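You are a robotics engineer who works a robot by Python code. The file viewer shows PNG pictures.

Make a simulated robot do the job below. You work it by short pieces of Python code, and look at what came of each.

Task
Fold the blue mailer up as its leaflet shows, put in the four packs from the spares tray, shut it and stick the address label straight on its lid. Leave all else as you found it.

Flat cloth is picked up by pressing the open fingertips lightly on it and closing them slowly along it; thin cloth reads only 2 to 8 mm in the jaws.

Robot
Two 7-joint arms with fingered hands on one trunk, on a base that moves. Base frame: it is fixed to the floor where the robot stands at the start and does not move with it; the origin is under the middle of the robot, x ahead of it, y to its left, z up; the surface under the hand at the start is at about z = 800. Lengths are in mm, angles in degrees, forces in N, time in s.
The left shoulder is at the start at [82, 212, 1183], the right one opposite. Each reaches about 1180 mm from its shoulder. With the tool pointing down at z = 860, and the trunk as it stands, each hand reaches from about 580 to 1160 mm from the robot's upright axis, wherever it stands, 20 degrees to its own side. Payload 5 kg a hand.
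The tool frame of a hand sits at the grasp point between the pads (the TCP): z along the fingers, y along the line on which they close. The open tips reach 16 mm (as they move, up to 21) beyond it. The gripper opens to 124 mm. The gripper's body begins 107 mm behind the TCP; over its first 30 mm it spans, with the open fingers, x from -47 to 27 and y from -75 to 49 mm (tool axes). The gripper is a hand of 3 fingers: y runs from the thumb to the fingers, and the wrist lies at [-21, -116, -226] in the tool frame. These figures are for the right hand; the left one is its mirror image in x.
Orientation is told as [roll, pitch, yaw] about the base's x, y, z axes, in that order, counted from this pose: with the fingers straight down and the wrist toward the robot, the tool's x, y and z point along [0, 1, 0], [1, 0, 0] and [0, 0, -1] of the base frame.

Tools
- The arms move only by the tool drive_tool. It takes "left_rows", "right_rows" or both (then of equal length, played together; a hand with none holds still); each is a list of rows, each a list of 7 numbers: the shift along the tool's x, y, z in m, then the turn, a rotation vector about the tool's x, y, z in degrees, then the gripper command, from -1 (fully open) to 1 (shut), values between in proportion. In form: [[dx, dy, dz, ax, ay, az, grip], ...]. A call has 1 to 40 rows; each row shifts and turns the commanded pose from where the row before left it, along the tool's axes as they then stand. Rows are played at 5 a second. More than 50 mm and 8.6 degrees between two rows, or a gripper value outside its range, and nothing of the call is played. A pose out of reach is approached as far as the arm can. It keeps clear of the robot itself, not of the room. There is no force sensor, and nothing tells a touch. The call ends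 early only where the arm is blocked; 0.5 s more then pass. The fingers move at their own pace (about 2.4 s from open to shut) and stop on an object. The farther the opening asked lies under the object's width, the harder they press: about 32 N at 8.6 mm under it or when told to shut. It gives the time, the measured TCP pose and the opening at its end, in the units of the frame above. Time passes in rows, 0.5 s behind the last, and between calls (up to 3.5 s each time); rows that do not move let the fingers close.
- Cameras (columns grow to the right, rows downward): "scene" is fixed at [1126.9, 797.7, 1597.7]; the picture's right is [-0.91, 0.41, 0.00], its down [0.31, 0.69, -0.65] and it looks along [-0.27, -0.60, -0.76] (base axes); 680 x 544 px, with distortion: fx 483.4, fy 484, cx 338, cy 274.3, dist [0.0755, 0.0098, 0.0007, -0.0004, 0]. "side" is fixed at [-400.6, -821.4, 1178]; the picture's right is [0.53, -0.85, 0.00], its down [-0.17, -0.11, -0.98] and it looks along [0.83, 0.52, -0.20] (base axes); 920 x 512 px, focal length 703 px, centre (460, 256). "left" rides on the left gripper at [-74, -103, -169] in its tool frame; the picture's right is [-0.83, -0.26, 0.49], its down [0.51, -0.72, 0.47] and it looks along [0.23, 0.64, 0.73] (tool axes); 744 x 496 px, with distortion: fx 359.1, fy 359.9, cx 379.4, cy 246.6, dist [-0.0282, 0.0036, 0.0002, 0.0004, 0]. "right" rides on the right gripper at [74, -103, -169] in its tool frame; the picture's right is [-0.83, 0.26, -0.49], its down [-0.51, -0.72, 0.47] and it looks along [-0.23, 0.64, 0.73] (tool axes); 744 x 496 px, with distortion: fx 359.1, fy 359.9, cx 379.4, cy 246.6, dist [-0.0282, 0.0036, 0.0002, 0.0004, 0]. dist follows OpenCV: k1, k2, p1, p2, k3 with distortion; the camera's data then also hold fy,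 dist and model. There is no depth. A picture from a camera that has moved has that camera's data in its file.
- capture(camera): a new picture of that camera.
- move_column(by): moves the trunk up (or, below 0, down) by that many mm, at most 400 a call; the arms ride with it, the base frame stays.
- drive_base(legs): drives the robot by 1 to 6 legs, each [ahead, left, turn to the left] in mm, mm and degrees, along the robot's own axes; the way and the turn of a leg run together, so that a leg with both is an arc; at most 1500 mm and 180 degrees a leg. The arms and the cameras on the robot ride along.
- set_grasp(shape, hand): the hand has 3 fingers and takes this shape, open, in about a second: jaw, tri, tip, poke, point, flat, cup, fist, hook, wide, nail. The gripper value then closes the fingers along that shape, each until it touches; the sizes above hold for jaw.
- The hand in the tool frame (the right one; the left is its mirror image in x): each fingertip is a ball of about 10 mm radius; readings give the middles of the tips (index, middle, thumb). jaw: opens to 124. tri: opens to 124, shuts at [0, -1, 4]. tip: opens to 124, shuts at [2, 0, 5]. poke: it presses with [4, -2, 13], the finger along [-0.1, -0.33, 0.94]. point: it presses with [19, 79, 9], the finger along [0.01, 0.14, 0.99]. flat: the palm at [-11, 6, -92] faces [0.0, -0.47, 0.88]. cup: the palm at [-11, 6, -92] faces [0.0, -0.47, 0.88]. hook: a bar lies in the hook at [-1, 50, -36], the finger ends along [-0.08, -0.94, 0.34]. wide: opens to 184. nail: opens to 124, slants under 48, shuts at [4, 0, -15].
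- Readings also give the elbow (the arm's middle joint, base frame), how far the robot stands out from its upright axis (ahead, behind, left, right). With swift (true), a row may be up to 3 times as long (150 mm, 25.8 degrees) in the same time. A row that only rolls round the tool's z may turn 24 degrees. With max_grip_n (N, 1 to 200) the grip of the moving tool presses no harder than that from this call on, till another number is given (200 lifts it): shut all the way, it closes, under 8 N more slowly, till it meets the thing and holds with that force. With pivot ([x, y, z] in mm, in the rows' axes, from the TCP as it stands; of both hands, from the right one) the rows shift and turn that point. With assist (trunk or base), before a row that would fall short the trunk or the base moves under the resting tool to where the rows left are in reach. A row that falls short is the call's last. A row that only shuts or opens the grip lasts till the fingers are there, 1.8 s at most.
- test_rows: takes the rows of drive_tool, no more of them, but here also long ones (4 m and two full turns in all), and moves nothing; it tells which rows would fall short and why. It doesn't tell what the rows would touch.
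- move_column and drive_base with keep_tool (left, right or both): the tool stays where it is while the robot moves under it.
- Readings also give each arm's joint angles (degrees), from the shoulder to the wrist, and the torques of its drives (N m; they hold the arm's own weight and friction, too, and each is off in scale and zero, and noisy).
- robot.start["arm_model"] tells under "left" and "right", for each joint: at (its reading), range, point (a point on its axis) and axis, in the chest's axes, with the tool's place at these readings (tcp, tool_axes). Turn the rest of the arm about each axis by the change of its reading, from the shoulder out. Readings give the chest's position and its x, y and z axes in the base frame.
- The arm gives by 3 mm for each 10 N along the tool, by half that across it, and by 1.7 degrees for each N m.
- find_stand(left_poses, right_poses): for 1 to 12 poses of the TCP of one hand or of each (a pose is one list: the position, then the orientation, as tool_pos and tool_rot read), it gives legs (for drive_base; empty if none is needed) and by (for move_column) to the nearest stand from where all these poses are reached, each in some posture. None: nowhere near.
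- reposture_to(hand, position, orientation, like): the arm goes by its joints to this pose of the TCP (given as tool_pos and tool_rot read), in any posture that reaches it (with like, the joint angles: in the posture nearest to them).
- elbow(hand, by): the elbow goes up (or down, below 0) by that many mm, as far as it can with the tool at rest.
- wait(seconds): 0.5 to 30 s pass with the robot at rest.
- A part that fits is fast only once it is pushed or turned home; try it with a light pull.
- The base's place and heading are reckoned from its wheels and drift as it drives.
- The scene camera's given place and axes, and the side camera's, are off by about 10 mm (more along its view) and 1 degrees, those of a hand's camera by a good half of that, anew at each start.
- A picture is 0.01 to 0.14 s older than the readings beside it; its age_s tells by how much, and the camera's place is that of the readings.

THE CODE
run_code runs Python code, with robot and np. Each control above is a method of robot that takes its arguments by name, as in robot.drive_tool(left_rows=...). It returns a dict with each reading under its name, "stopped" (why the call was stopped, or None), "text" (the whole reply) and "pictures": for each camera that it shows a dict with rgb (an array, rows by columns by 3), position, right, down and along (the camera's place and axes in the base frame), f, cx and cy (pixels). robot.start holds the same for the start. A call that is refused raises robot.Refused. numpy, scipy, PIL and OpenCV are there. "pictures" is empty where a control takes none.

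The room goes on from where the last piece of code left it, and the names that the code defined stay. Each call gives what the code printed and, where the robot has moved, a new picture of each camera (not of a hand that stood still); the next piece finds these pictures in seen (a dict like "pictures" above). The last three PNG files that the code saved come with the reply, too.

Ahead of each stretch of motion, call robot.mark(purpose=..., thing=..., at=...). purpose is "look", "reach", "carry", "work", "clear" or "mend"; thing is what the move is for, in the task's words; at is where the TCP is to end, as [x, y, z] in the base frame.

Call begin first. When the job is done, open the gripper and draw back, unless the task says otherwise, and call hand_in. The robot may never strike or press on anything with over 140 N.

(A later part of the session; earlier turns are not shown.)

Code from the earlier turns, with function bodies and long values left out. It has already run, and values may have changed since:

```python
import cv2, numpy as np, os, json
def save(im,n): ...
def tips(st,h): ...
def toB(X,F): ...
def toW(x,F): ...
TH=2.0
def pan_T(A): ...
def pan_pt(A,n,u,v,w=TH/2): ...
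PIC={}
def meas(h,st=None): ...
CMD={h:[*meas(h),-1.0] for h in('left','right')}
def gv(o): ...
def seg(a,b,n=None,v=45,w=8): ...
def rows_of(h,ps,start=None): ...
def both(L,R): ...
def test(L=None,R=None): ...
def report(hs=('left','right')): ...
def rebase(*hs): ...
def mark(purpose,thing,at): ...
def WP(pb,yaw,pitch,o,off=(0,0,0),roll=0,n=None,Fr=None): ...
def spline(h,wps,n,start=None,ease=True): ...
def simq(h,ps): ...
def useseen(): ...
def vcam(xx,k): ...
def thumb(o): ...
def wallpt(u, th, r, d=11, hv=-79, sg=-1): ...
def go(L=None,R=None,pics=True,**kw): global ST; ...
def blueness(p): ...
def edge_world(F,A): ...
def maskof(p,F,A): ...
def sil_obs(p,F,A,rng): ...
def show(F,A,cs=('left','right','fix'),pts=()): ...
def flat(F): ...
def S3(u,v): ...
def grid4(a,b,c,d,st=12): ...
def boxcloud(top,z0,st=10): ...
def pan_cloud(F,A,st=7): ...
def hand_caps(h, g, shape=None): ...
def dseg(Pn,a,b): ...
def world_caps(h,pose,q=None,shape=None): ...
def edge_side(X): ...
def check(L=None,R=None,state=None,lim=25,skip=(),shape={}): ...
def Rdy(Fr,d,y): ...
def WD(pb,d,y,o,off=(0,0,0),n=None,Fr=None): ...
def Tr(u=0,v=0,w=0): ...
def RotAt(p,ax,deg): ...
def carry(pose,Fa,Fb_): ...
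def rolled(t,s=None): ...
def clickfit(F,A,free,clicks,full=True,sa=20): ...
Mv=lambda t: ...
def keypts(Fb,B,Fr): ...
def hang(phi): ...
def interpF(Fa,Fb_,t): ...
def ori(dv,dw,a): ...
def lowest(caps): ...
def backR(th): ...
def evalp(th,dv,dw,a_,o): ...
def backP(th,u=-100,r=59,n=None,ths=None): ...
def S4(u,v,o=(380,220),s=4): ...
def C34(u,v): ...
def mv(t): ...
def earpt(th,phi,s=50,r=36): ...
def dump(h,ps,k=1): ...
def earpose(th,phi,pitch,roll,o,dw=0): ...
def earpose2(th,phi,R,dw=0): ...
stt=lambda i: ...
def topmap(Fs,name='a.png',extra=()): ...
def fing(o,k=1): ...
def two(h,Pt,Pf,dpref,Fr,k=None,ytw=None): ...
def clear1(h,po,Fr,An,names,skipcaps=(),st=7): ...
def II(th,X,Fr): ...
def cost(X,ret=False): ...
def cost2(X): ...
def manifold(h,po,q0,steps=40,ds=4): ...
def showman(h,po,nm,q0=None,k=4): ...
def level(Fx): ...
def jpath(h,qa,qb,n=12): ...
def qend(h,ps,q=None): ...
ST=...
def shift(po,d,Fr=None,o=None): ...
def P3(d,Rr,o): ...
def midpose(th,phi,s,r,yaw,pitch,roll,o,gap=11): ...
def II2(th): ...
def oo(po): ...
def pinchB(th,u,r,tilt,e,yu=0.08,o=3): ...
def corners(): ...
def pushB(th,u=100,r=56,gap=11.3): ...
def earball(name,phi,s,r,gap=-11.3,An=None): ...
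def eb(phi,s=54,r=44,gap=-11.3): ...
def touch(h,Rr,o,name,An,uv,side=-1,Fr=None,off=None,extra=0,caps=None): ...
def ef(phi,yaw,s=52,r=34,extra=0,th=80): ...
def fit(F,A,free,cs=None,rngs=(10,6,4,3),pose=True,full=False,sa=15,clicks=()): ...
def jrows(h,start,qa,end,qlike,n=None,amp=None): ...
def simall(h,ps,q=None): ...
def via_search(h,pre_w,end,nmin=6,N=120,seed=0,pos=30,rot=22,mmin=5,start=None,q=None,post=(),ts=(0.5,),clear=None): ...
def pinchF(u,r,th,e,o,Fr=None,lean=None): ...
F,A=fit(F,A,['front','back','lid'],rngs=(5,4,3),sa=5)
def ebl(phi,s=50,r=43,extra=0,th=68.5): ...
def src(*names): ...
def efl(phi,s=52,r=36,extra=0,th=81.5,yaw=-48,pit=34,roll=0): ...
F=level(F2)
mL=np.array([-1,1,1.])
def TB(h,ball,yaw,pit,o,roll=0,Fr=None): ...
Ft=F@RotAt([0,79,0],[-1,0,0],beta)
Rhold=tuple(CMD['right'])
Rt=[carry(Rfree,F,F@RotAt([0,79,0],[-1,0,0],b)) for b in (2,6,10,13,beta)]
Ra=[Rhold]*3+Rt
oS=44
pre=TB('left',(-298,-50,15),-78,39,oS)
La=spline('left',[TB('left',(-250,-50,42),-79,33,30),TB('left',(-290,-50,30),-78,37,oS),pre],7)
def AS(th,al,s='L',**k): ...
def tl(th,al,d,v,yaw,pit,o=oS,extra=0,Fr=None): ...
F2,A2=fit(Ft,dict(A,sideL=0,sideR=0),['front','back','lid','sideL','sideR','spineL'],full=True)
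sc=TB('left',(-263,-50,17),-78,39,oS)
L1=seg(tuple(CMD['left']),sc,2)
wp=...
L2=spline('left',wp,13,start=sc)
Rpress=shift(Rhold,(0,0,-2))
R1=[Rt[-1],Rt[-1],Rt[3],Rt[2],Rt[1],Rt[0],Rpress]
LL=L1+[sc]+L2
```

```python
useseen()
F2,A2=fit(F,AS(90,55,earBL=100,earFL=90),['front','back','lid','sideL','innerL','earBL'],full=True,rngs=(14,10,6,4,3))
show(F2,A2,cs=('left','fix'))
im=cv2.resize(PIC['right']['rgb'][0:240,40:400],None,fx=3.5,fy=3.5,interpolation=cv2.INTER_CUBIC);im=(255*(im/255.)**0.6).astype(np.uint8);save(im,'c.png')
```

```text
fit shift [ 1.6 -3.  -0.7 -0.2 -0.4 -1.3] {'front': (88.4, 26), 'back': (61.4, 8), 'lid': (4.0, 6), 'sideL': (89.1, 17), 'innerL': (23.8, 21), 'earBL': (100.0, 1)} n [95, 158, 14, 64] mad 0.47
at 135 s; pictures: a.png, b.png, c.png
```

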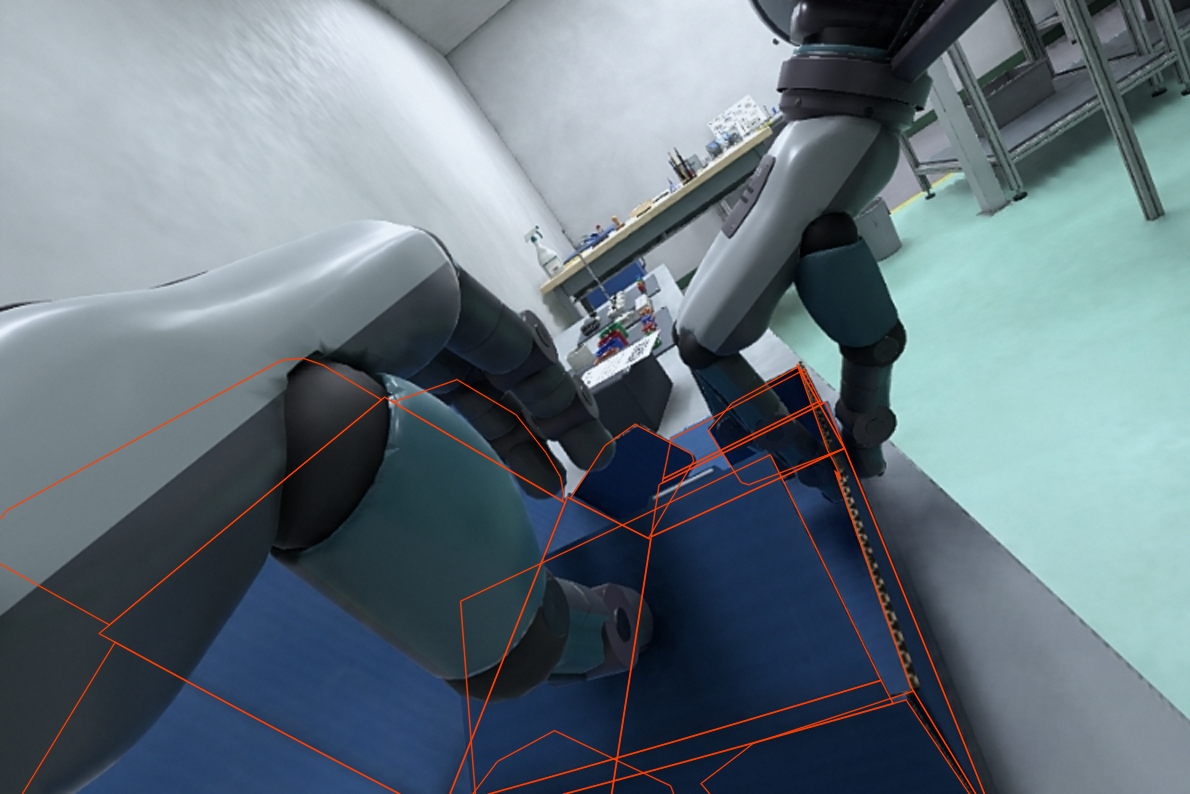

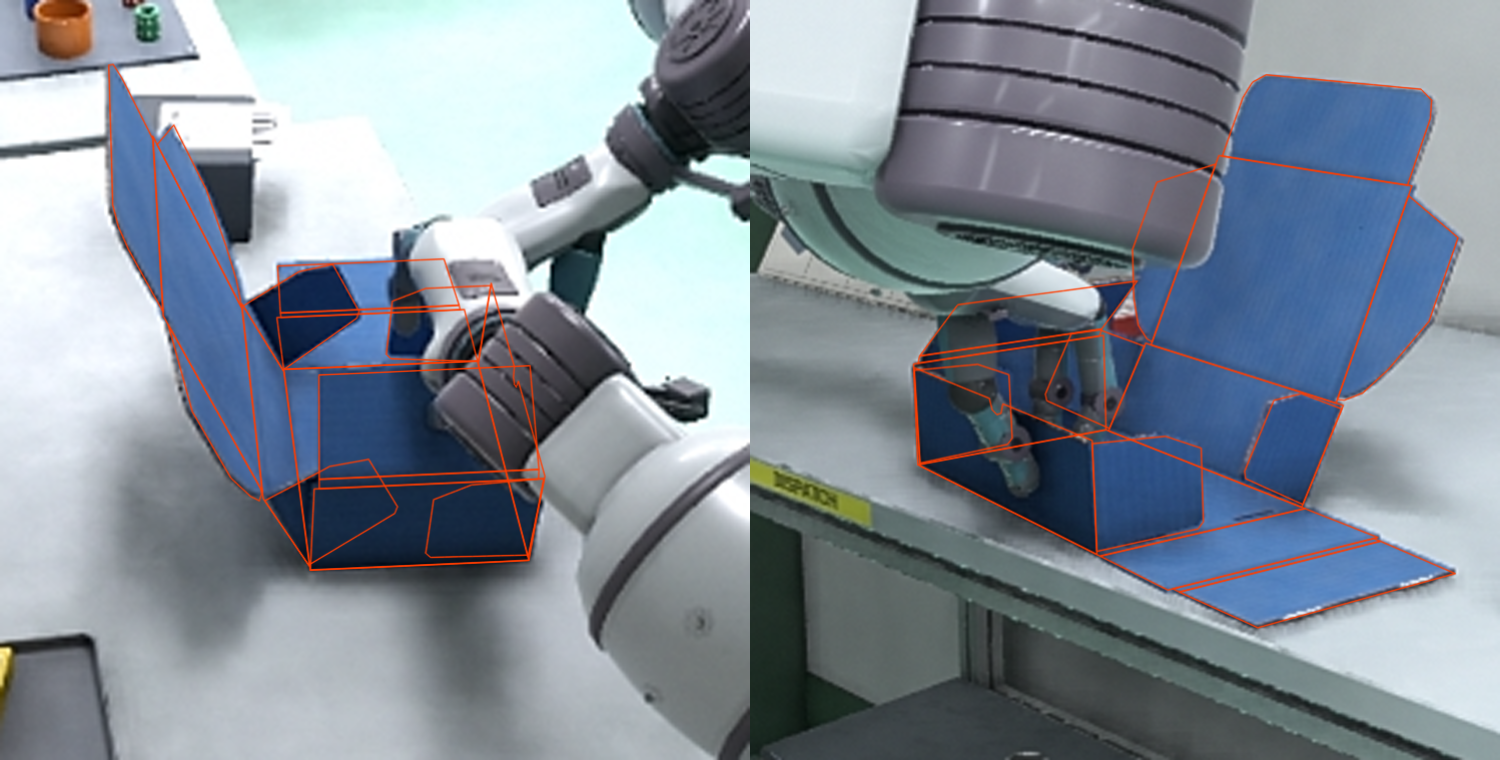

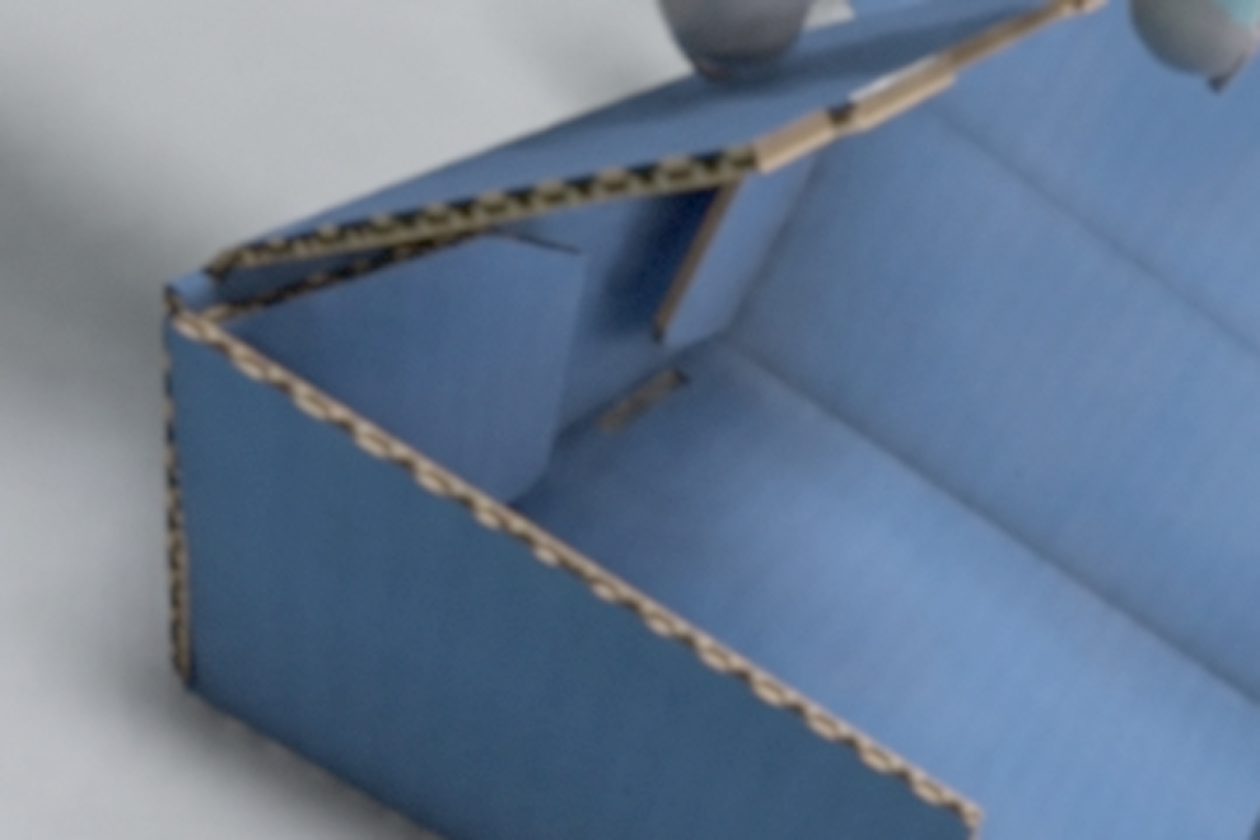

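```python
F=level(F2);A.update(front=88,back=61.8,lid=3,earBL=98,earFL=90,sideL=89.5,spineL=30,innerL=22)
def earpinch(th,a,o,s=48,r=45,phi=86,pit=0,Fr=None):
    An=dict(A,back=th,earBR=phi);Tp=pan_T(An)['earBR'];c=(Tp@[119+s,79+r,TH/2,1])[:3];n=Tp[:3,2]
    d=np.array([0,np.sin(np.radians(a)),-np.cos(np.radians(a))]);d=d-n*(d@n);d/=np.linalg.norm(d)
    p_=np.radians(pit);d2=d*np.cos(p_)+n*np.sin(p_);y2=n*np.cos(p_)-d*np.sin(p_)
    return WD(c,d2,y2,o,off=(-2,-1,4),Fr=Fr)
q0=ST['right_joint angles']
for a in(-10,5,20):
  for pit in (0,10):
    e0=earpinch(62,a,34,pit=pit);e1=earpinch(87,a+25,0,pit=pit)
    up=shift(CMD['right'],(0,-3,62),o=30)
    ps=spline('right',[up,(e0[0]-e0[1][:,2]*50,e0[1],e0[2]),e0],12)+seg(e0,e1,4)
    q,e,m,dq,Q=simall('right',ps);print(a,pit,len(ps),round(e,1),round(m),round(dq),np.round(Q[-5]),np.round(q))
dump(0,[e0,e1])
```

```text
-10 0 20 0.2 8 20 [115.  36. -93.  77. 127. -74. -66.] [114.  48. -94. 100. 110. -50. -67.]
-10 10 20 0.3 8 23 [112.  38. -89.  75. 134. -73. -72.] [108.  50. -88.  97. 122. -51. -79.]
5 0 20 0.3 8 20 [118.  42. -97.  89. 122. -58. -70.] [ 117.   53. -101.  109.  101.  -34.  -67.]
5 10 20 0.2 8 25 [114.  44. -93.  87. 132. -59. -79.] [109.  55. -92. 105. 119. -36. -88.]
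20 0 20 0.2 8 22 [ 124.   48. -105.  100.  118.  -40.  -74.] [ 125.   55. -115.  115.   80.  -14.  -56.]
20 10 21 0.2 8 30 [117.  50. -99.  96. 132. -43. -89.] [ 110.   58.  -97.  110.  121.  -21. -102.]
0 [122.4  54.6  66.4] d [-22.  32. -92.] y [-97. -12.  20.] g 0.45
1 [122.4  29.2  49.9] d [-22.  68. -70.] y [-97. -19.  13.] g 1.0
at 135 s; pictures: none, as the robot has not moved
```

```python
e0=earpinch(62,2,36,phi=82);epre=(e0[0]-e0[1][:,2]*48,e0[1],e0[2])
Rr0=shift(meas('right')+(1.,),(0,0,0)) if False else (meas('right')[0],CMD['right'][1],1.)
cur=tuple(CMD['right'])
Rop=[cur,cur,shift(cur,(0,0,3),o=24)]
up=shift(cur,(2,-2,64),o=32)
Rg=Rop+spline('right',[up,epre],11,start=Rop[-1])
# left: thumb on, to alpha 68
b=toB(CMD['left'][0]+CMD['left'][1]@(thumb(oS)*mL),F);print(b)
for al in(52,60,68,75):
    An=dict(A,spineL=al*.58,innerL=al*.42);print(al,pan_pt(An,'innerL',-202.5-38,0,TH/2-11.3))
Lp=seg(tuple(CMD['left']),TB('left',(-86,b[1]+2,102),-83,34,oS),2)
dump(0,Rg)
check(Lp,Rg,(F,dict(A,spineL=39,innerL=29)),skip=('innerL',))
```

```text
[-98.5  -5.3 113. ]
52 [-97.2   0.  112.6]
60 [-92.5   0.  108.9]
68 [-88.3   0.  104.5]
75 [-85.1   0.  100.3]
0 [ 48.4 -78.3  33.7] d [ -0.  10. -99.] y [-2. 99. 10.] g 1.0
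1 [ 48.4 -78.3  33.7] d [ -0.  10. -99.] y [-2. 99. 10.] g 1.0
2 [ 48.4 -78.3  36.7] d [ -0.  10. -99.] y [-2. 99. 10.] g 0.61
3 [ 49.2 -79.6  68.2] d [ -0.  10. -99.] y [-2. 99. 10.] g 0.56
4 [ 50.2 -80.3  96.2] d [ -0.  10. -99.] y [-2. 99. 10.] g 0.5
5 [ 51.3 -79.7  99.9] d [ -1.  10. -99.] y [-11.  99.  10.] g 0.48
6 [ 53.2 -77.8 102.6] d [ -2.  10. -99.] y [-22.  97.  10.] g 0.48
7 [ 55.9 -74.4 105.1] d [ -2.  10. -99.] y [-34.  93.  10.] g 0.47
8 [ 59.7 -69.2 107.4] d [ -3.  10. -99.] y [-47.  88.  10.] g 0.47
9 [ 64.5 -62.2 109.3] d [ -4.   9. -99.] y [-58.  81.  10.] g 0.46
10 [ 70.2 -53.3 110.9] d [  -5.    9. -100.] y [-69.  72.  10.] g 0.46
11 [ 76.8 -42.5 112.2] d [  -5.    8. -100.] y [-78.  62.   9.] g 0.45
12 [ 84.  -30.1 113.2] d [  -6.    7. -100.] y [-86.  50.   9.] g 0.44
13 [ 91.8 -16.4 113.9] d [  -6.    6. -100.] y [-92.  39.   8.] g 0.44
14 [ 99.8  -1.7 114.4] d [  -7.    5. -100.] y [-96.  27.   8.] g 0.43
15 [107.7  13.4 114.7] d [  -7.    5. -100.] y [-99.  15.   8.] g 0.43
16 [115.4  28.3 114.8] d [  -7.    4. -100.] y [-100.    5.    7.] g 0.43
17 [122.4  42.3 114.9] d [  -7.    3. -100.] y [-100.   -5.    7.] g 0.42
18 [128.5  54.7 114.9] d [  -7.    3. -100.] y [-99. -12.   7.] g 0.42
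  near ('right', 'idx', 'front') 2.2 row 0
  near ('right', 'mid', 'front') 2.6 row 0
  near ('right', 'thb', 'front') -0.6 row 0
  joints {'left': (30, 0, array([ 72.,  55., -44., 114., 108., -41., -43.])), 'right': (9, 5, array([119.,  48., -99., 135.,  39., -74.,  81.]))} {'left': array([ 72.,  54., -44., 113., 108., -42., -44.]), 'right': array([120.,  42., -95.,  86., 128., -67., -72.])}
at 135 s; pictures: none, as the robot has not moved
```

```python
mark('reach','blue mailer: right back ear, to hold the back wall upright',epre[0])
go(Lp,Rg)
```

```text
t 139.8
left B [-61.8  -3.7 123.6] err [-0.7 -4.  -0.6] rot [ 0.2  0.1 -0.1] open 42.9 q [71.1, 54.4, -44.4, 113.9, 108.1, -41.3, -44.1] elbow [-622. -284.  170.]
   tips [[-32.0, -8.3, 137.5], [-34.7, 15.1, 138.7], [-87.2, -6.9, 101.1]] tool [[-8.1, 31.9, 4.6], [15.5, 32.6, 3.8], [-0.2, -33.8, 4.4]] tq [26.58, 9.81, 13.19, 2.05, 1.33, 1.39, -0.84]
right B [128.7  54.5 114.5] err [ 0.2 -0.1 -0.4] rot [-0.   0.3 -0. ] open 36.1 q [118.5, 41.9, -92.3, 86.3, 126.3, -67.3, -71.8] elbow [ 481. -300.  364.]
   tips [[103.1, 43.1, 112.1], [99.6, 67.0, 111.8], [157.3, 57.9, 109.3]] tool [[8.4, 26.6, 4.0], [-15.8, 27.1, 5.2], [0.3, -29.1, 3.2]] tq [41.14, 1.05, 18.31, 1.11, 1.2, 0.46, 0.32]
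at 140 s; pictures: scene, right, left, side
```

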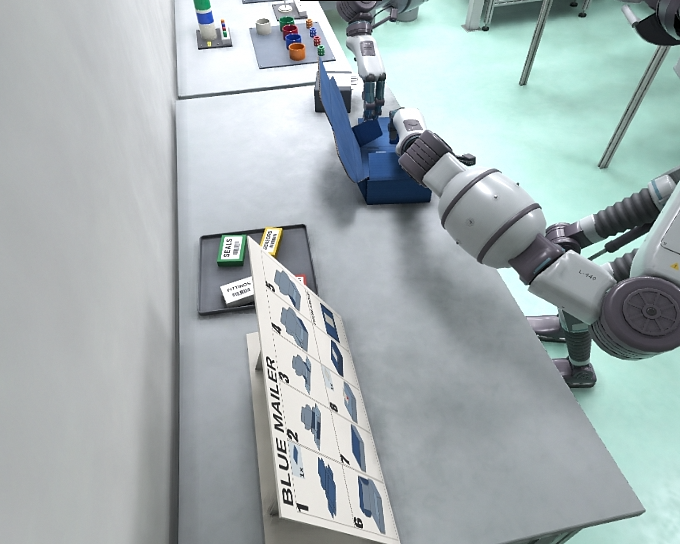

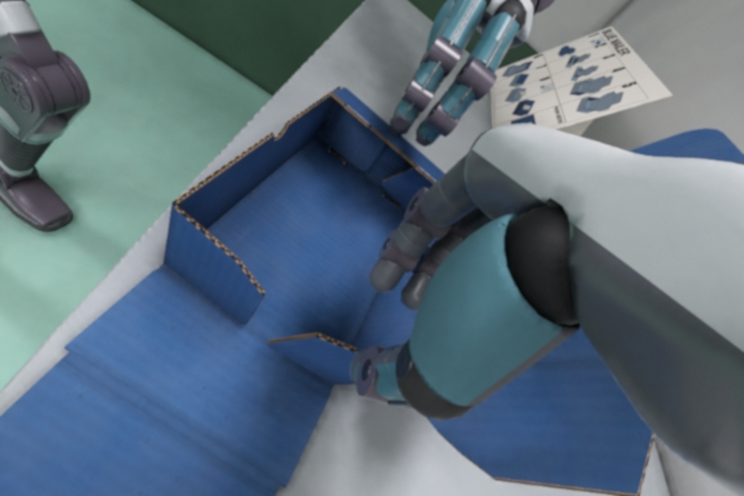

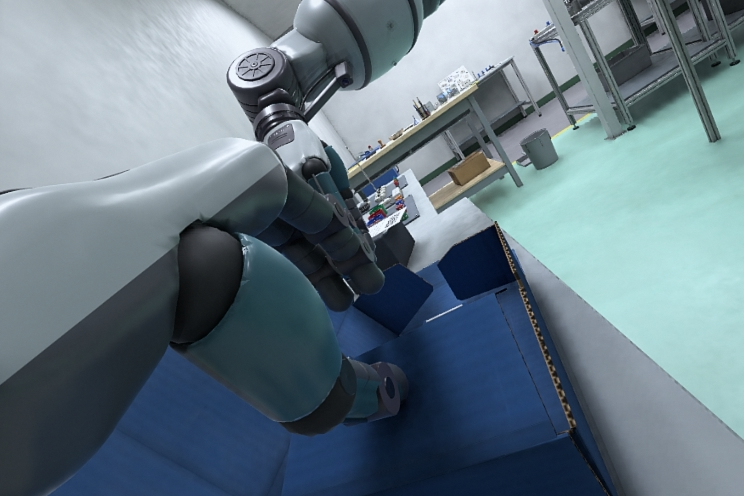

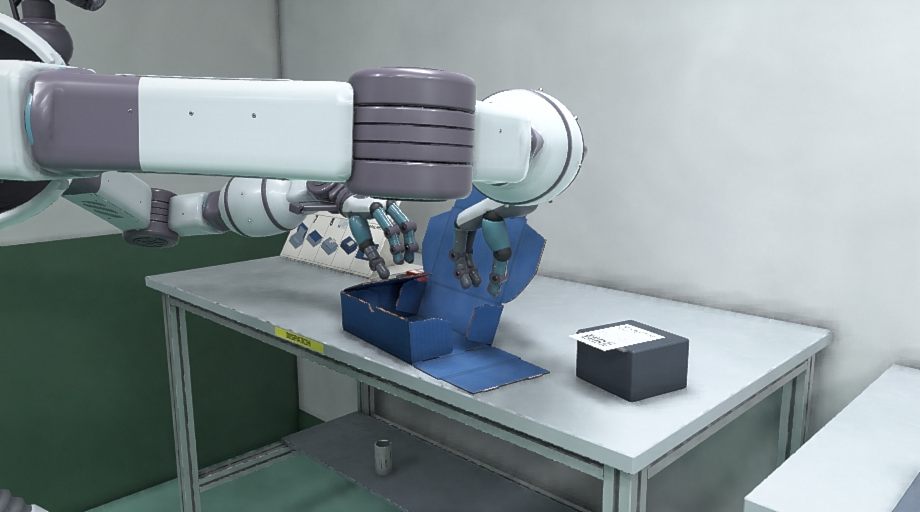

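```python
useseen()
F2,A2=fit(F,dict(A,back=67,spineL=42,innerL=30,earBL=110,front=83),['front','back','lid','sideL','innerL','earBL','earBR','earFR'],full=False,rngs=(14,10,6,4,3))
show(F2,A2,cs=('right','fix'))
im=cv2.resize(PIC['right']['rgb'][60:260,260:500],None,fx=5,fy=5,interpolation=cv2.INTER_CUBIC);im=(255*(im/255.)**0.6).astype(np.uint8);save(im,'c.png')
```

```text
fit shift [ 4.6  0.3 -0.2] {'front': (88.0, 66), 'back': (65.9, 9), 'lid': (3.9, 7), 'sideL': (91.3, 17), 'innerL': (32.6, 37), 'earBL': (110.0, 0), 'earBR': (74.4, 13), 'earFR': (84.4, 14)} n [84, 202, 25, 80] mad 0.43
at 140 s; pictures: a.png, b.png, c.png
```

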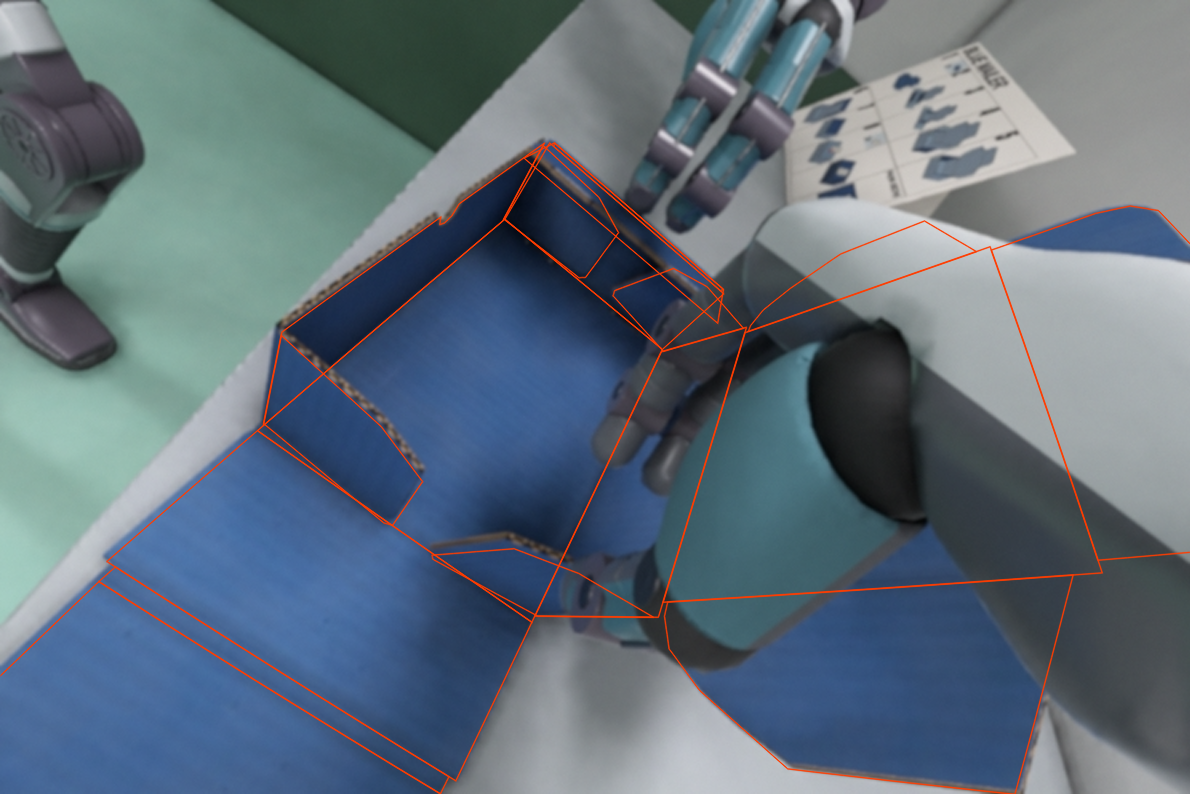

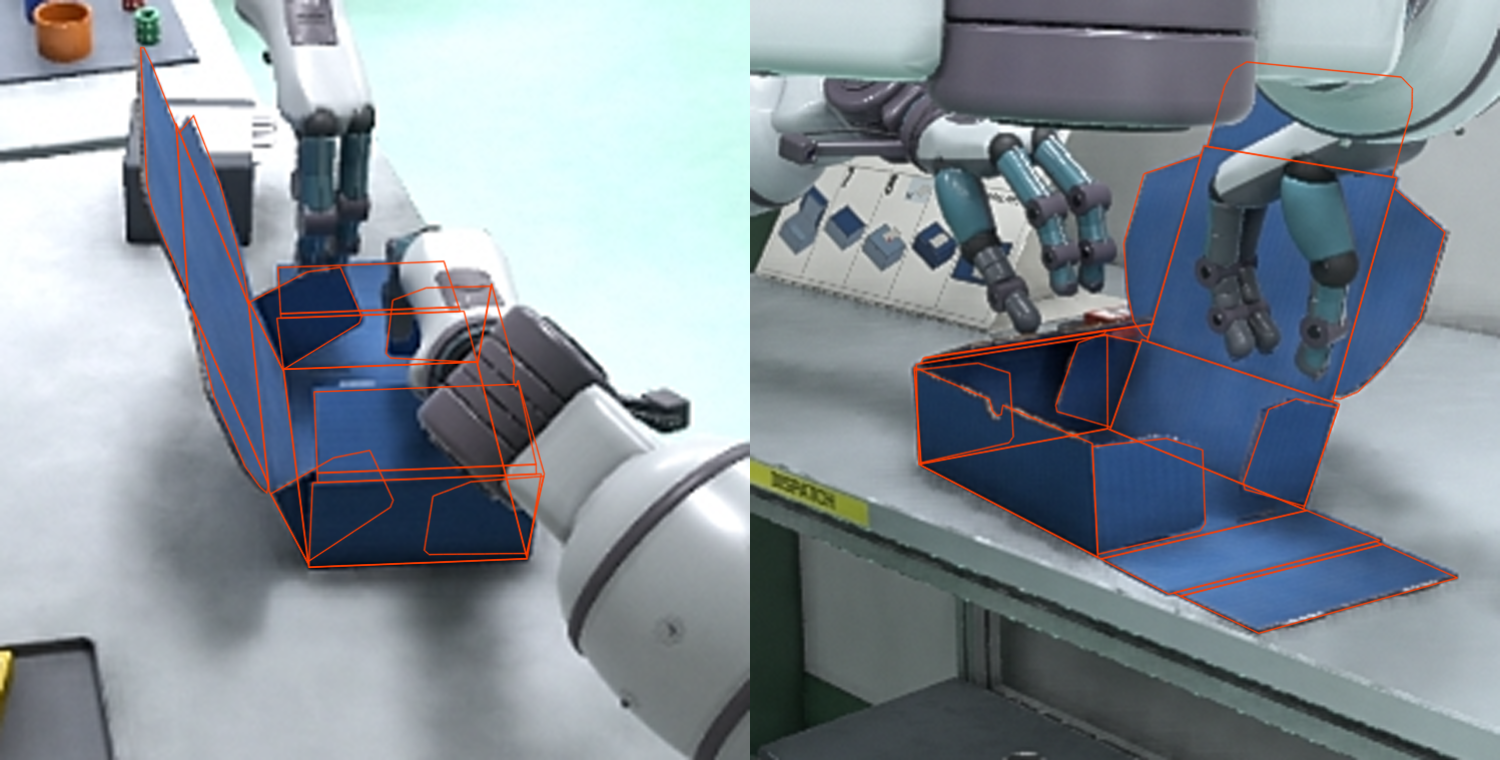

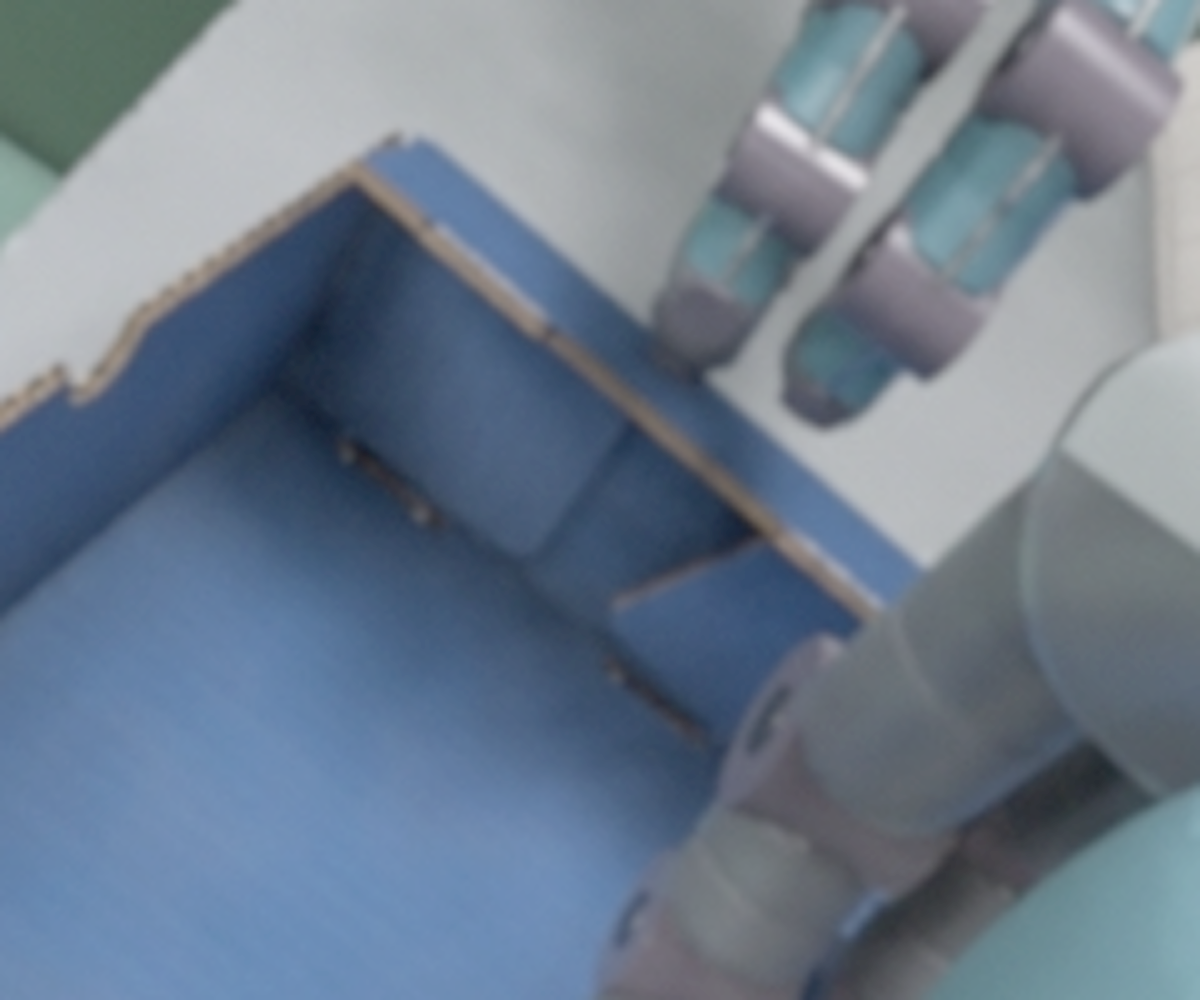

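```python
F=level(F2);A.update(front=88,back=66,lid=3.5,earBL=110,earFL=90,sideL=90.5,spineL=42,innerL=32,earBR=76,earFR=85)
e0=earpinch(66,4,36,phi=80);e0c=(e0[0],e0[1],1.)
arc=[earpinch(t,4+(t-66)*.85,0,phi=80+(t-66)*.38) for t in(71,77,83,87)];arc=[(p,R,1.) for p,R,g in arc]
Rg=seg(tuple(CMD['right']),e0,3)+[e0c]+[(e0c[0]+e0c[1][:,2]*0.3,e0c[1],1.)]+arc
bt=toB(CMD['left'][0]+CMD['left'][1]@(thumb(oS)*mL),F);print(bt)
Lc=[TB('left',bt,-83-3*t,34-9*t,oS+(9-oS)*t) for t in(0.2,0.4,0.6,0.8,1)]
dump(0,Rg);dump(0,Lc)
print(sorted([(round(float(v),1),k) for k,v in clear1('left',Lc[-1],F,A,['innerL','spineL']).items()])[:5])
check(None,Rg,lambda i:(F,dict(A,back=[66]*5+[71,77,83,87]).copy() | {'back':([66]*5+[71,77,83,87])[i]}),skip=('innerL','earBR'))
mark('work','blue mailer: hold the back wall upright by its ear',Rg[-1][0])
go([tuple(CMD['left'])]*4+Lc,Rg,max_grip_n=22)
```

```text
[-90.6  -3.9 102. ]
0 [124.8  53.8  98.4] d [  -7.    4. -100.] y [-99. -14.   7.] g 0.42
1 [125.9  52.8  81.8] d [  -8.    5. -100.] y [-99. -15.   7.] g 0.42
2 [127.   51.8  65.2] d [  -8.    6. -100.] y [-98. -16.   7.] g 0.42
3 [127.   51.8  65.2] d [  -8.    6. -100.] y [-98. -16.   7.] g 1.0
4 [127.   51.8  65. ] d [  -8.    6. -100.] y [-98. -16.   7.] g 1.0
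5 [125.3  46.1  62.7] d [ -6.  14. -99.] y [-99. -13.   5.] g 1.0
6 [123.2  39.7  59. ] d [ -4.  23. -97.] y [-99. -10.   2.] g 1.0
7 [121.2  33.7  54.7] d [ -3.  31. -95.] y [-100.   -6.    1.] g 1.0
8 [119.8  30.1  51.4] d [ -1.  37. -93.] y [-100.   -4.    0.] g 1.0
0 [-67.9  -0.8 121.5] d [ 53.   6. -85.] y [84.  9. 53.] g 0.4
1 [-70.2  -1.3 119. ] d [ 50.   5. -86.] y [86.  9. 51.] g 0.52
2 [-72.7  -1.8 116.7] d [ 48.   4. -88.] y [87.  8. 48.] g 0.63
3 [-75.4  -2.2 114.5] d [ 45.   4. -89.] y [89.  7. 45.] g 0.74
4 [-78.1  -2.5 112.6] d [ 42.   3. -91.] y [90.  6. 42.] g 0.85
[(4.1, ('thb', 8, 'innerL')), (8.8, ('idx', 2, 'innerL')), (9.2, ('mid', 5, 'innerL')), (20.7, ('thb', 7, 'innerL')), (22.2, ('thb', 8, 'spineL'))]
  joints {'right': (38, 0, array([117.,  42., -93.,  87., 126., -66., -73.]))} {'left': array([ 71.,  54., -44., 114., 108., -41., -44.]), 'right': array([116.,  51., -98., 106., 104., -41., -64.])}
t 143.6
left B [-78.1  -6.3 112.2] err [ 0.1 -3.8 -0.4] rot [ 0.4  0.2 -0.4] open 20.2 q [76.8, 54.3, -47.8, 112.9, 104.3, -49.9, -40.4] elbow [-619. -267.  188.]
   tips [[-66.0, -15.4, 116.1], [-62.4, 9.3, 118.2], [-82.1, -8.3, 113.6]] tool [[-9.8, 12.1, 1.2], [14.6, 17.5, 1.6], [-1.8, -3.2, -3.0]] tq [29.18, 8.63, 13.55, 1.62, 1.03, 1.3, -0.83]
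right B [118.2  29.6  51.7] err [-1.6 -0.5  0.3] rot [-0.1 -0.  -0.1] open 0.1 q [117.3, 50.9, -98.6, 105.6, 104.6, -40.9, -63.7] elbow [ 523. -354.  353.]
   tips [[113.2, 27.3, 45.7], [112.5, 45.1, 53.3], [131.2, 32.3, 49.6]] tool [[4.2, 5.0, 4.8], [-15.2, 5.1, 4.3], [-1.3, -13.1, 2.8]] tq [34.48, 0.82, 17.99, 1.21, 0.43, 1.04, 0.28]
at 144 s; pictures: scene, right, left, side
```

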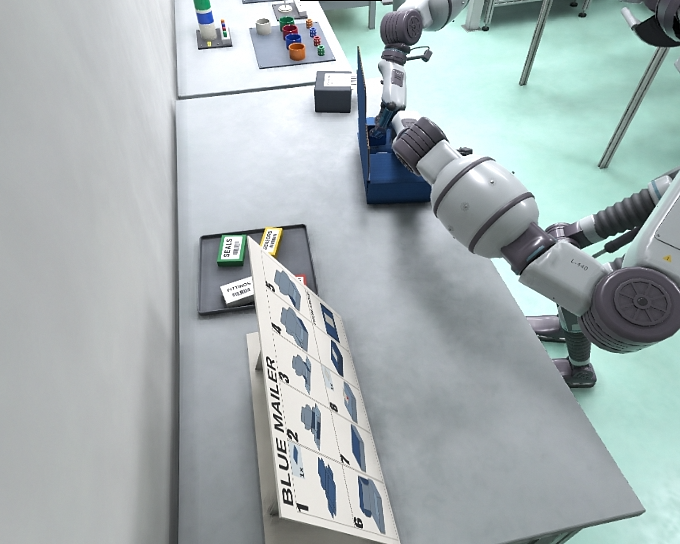

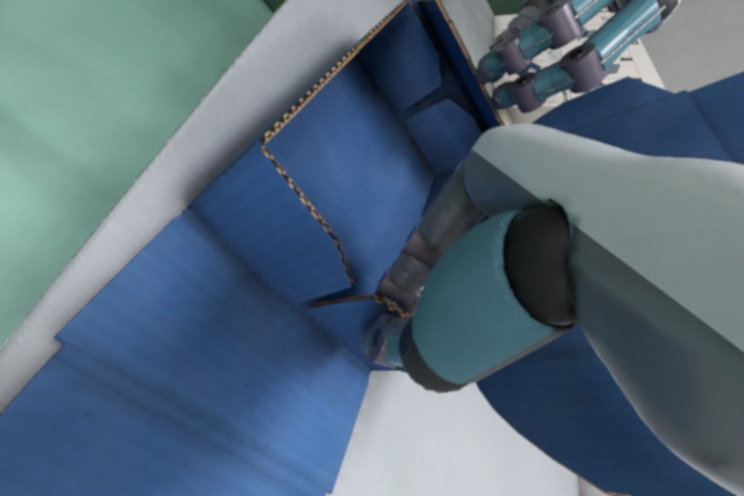

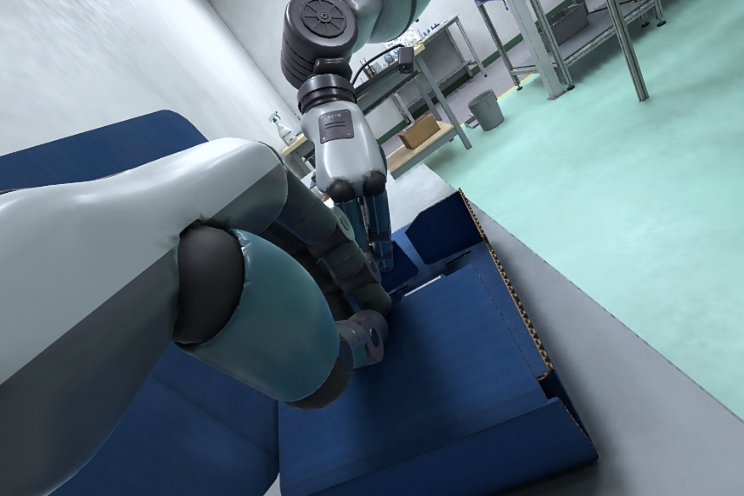

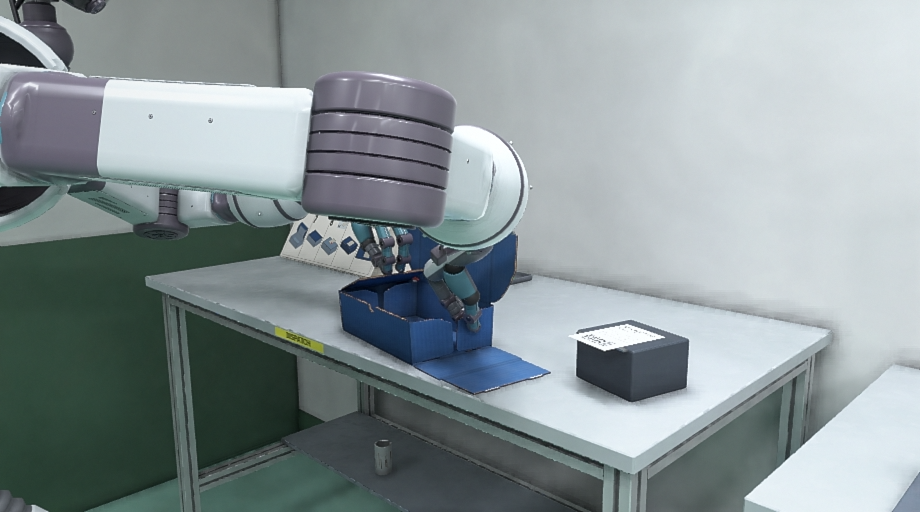

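```python
useseen()
F2,A2=fit(F,dict(A,back=87,sideL=80,spineL=42,innerL=30,earBL=87,earFL=87,earBR=88,front=84),['front','back','lid','sideL','innerL','earBL','earFL','earBR','earFR'],full=True,rngs=(14,10,6,4,3))
show(F2,A2)
Ti=np.linalg.inv(F2@pan_T(A2)['innerL'])
print([np.round((Ti@np.r_[t,1])[:3]+[202.5,0,0],1) for t in tips(ST,'left')])
print(ST['text'])
```

```text
fit shift [-3.5  0.1  0.3  0.3  0.   0.1] {'front': (91.1, 45), 'back': (82.4, 82), 'lid': (5.8, 56), 'sideL': (92.5, 20), 'innerL': (23.5, 11), 'earBL': (87.0, 8), 'earFL': (87.0, 15), 'earBR': (90.7, 17), 'earFR': (65.5, 9)} n [278, 156, 33, 30] mad 0.28
[array([-62.2, -14.7, -13.4]), array([-66.3,   9.9, -13.9]), array([-46.4,  -7.7, -17.1])]
t: 143.6
left_tool_pos: [576.2, -44.3, 914.1]
left_tool_rot: [0.5, -24.8, -108.9]
left_opening: 20.2
left_shape: jaw
left_fingertips: [[-9.8, 12.1, 1.2], [14.6, 17.5, 1.6], [-1.8, -3.2, -3.0]]
left_joint angles: [76.8, 54.3, -47.8, 112.9, 104.3, -49.9, -40.4]
left_joint torques: [29.18, 8.63, 13.55, 1.62, 1.03, 1.3, -0.83]
left_elbow: [539.4, 555.3, 989.4]
right_tool_pos: [535.1, -239.5, 853.6]
right_tool_rot: [-21.7, -0.1, 69.7]
right_opening: 0.1
right_shape: jaw
right_fingertips: [[4.2, 5.0, 4.8], [-15.2, 5.1, 4.3], [-1.3, -13.1, 2.8]]
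right_joint angles: [117.3, 50.9, -98.6, 105.6, 104.6, -40.9, -63.7]
right_joint torques: [34.48, 0.82, 17.99, 1.21, 0.43, 1.04, 0.28]
right_elbow: [26.6, -469.2, 1155.0]
left joints allow a turn about the tool's z of: [160.0, -170.0]
right joints allow a turn about the tool's z of: [20.0, -160.0]
trunk travel left (down, up): [-377.0, 186.0]
robot x, y, heading: [-36.0, 221.8, -31.7]
stands out: [754.0, 278.0, 680.0, 646.0]
chest position: [21.8, 187.9, 1192.2]
chest axes: [[0.7306, -0.4454, -0.5175], [0.5205, 0.8538, 0.0001], [0.4418, -0.2695, 0.8557]]
at 144 s; pictures: a.png, b.png, c.png
```

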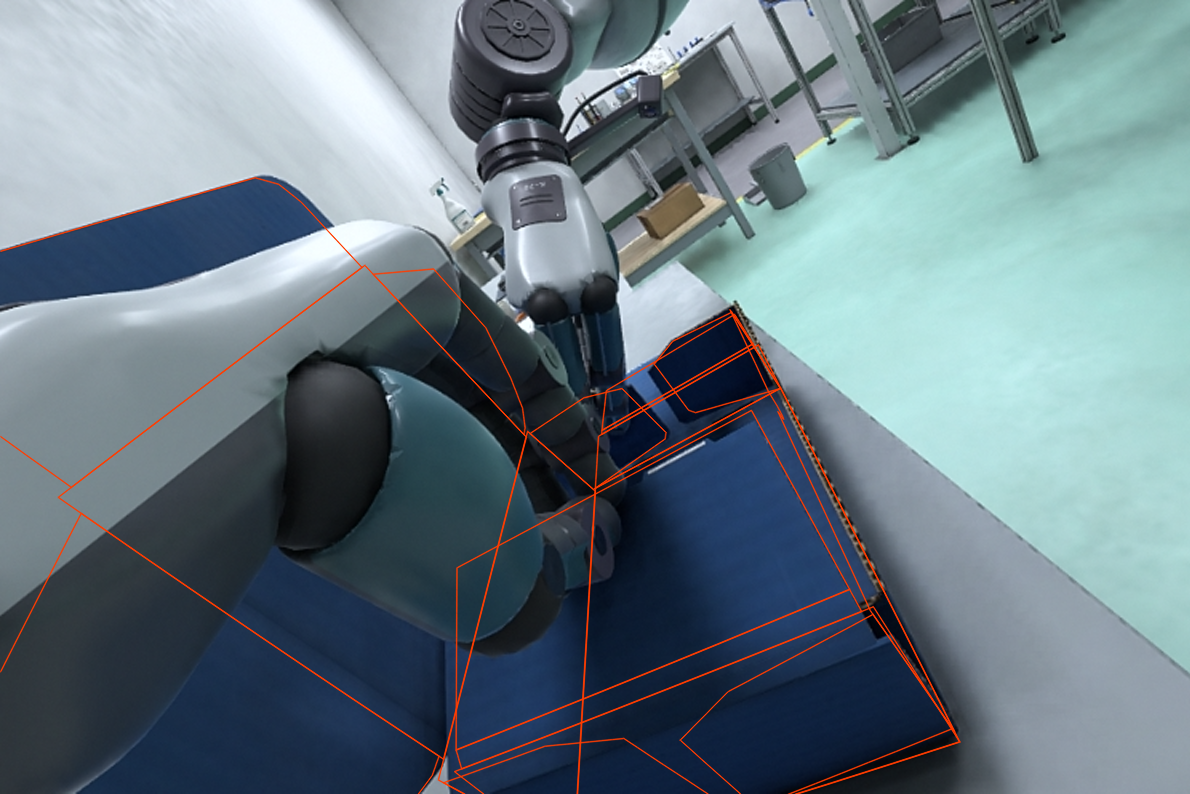

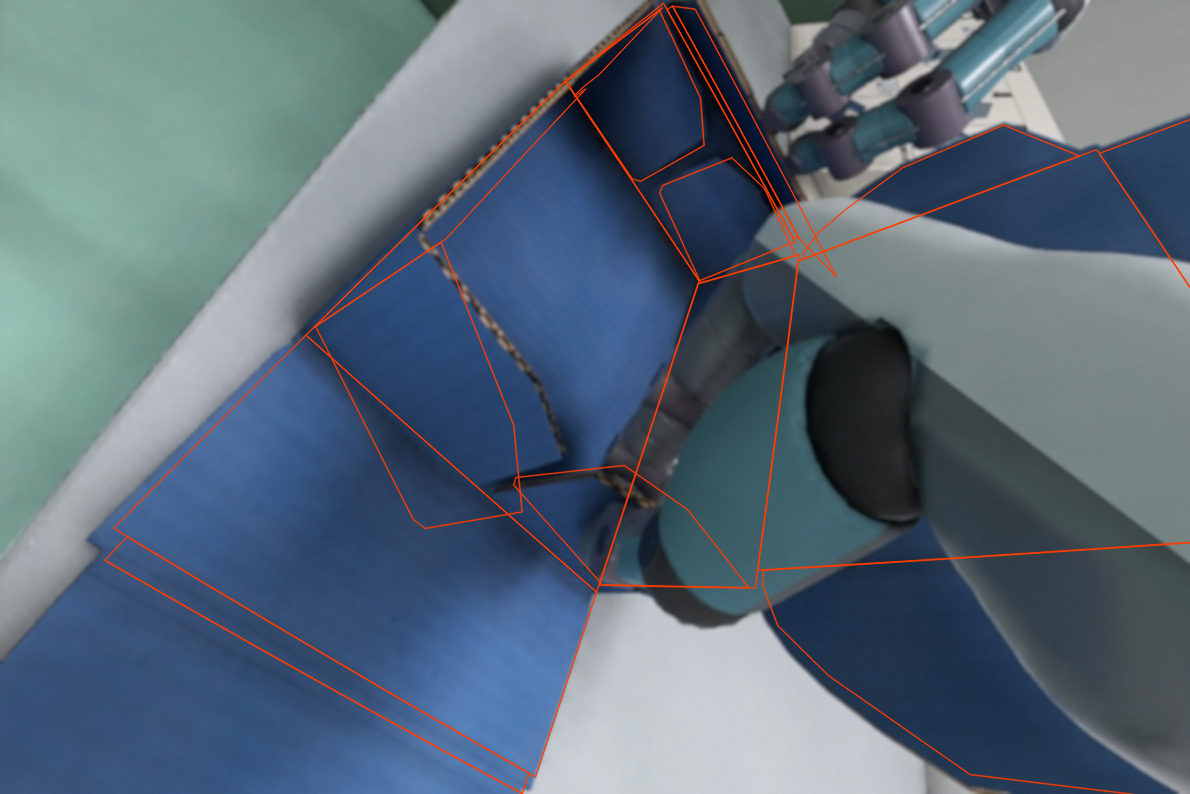

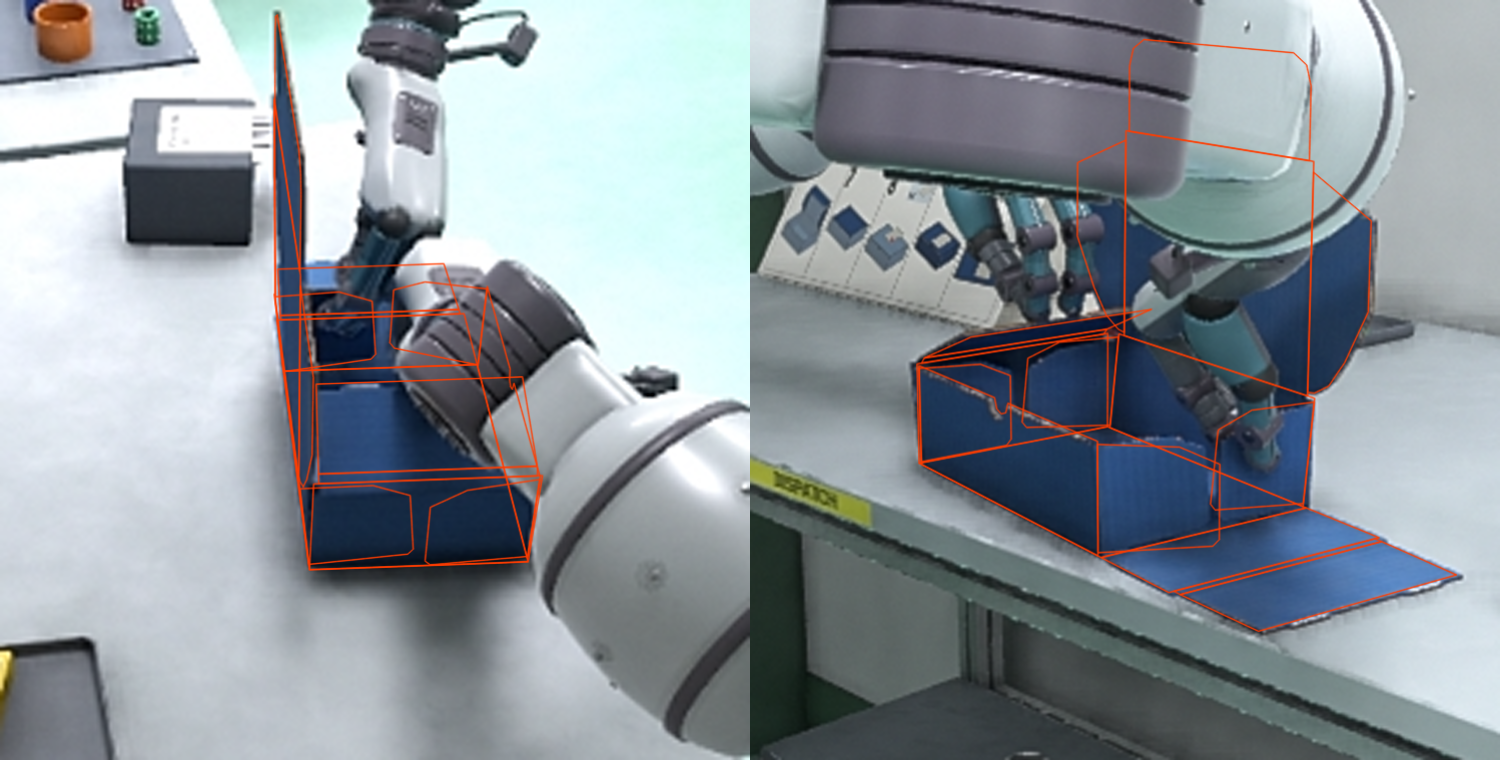

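```python
def zoom(c,box,s,name,g=0.6):
    x0,y0,x1,y1=box;im=cv2.resize(PIC[c]['rgb'][y0:y1,x0:x1],None,fx=s,fy=s,interpolation=cv2.INTER_CUBIC);im=(255*(im/255.)**g).astype(np.uint8);save(im,name+'.png')
zoom('left',(340,230,620,490),4,'a',0.5);zoom('right',(330,0,570,200),5,'b');zoom('side',(320,240,480,350),7,'c')
```

```text
at 144 s; pictures: a.png, b.png, c.png
```

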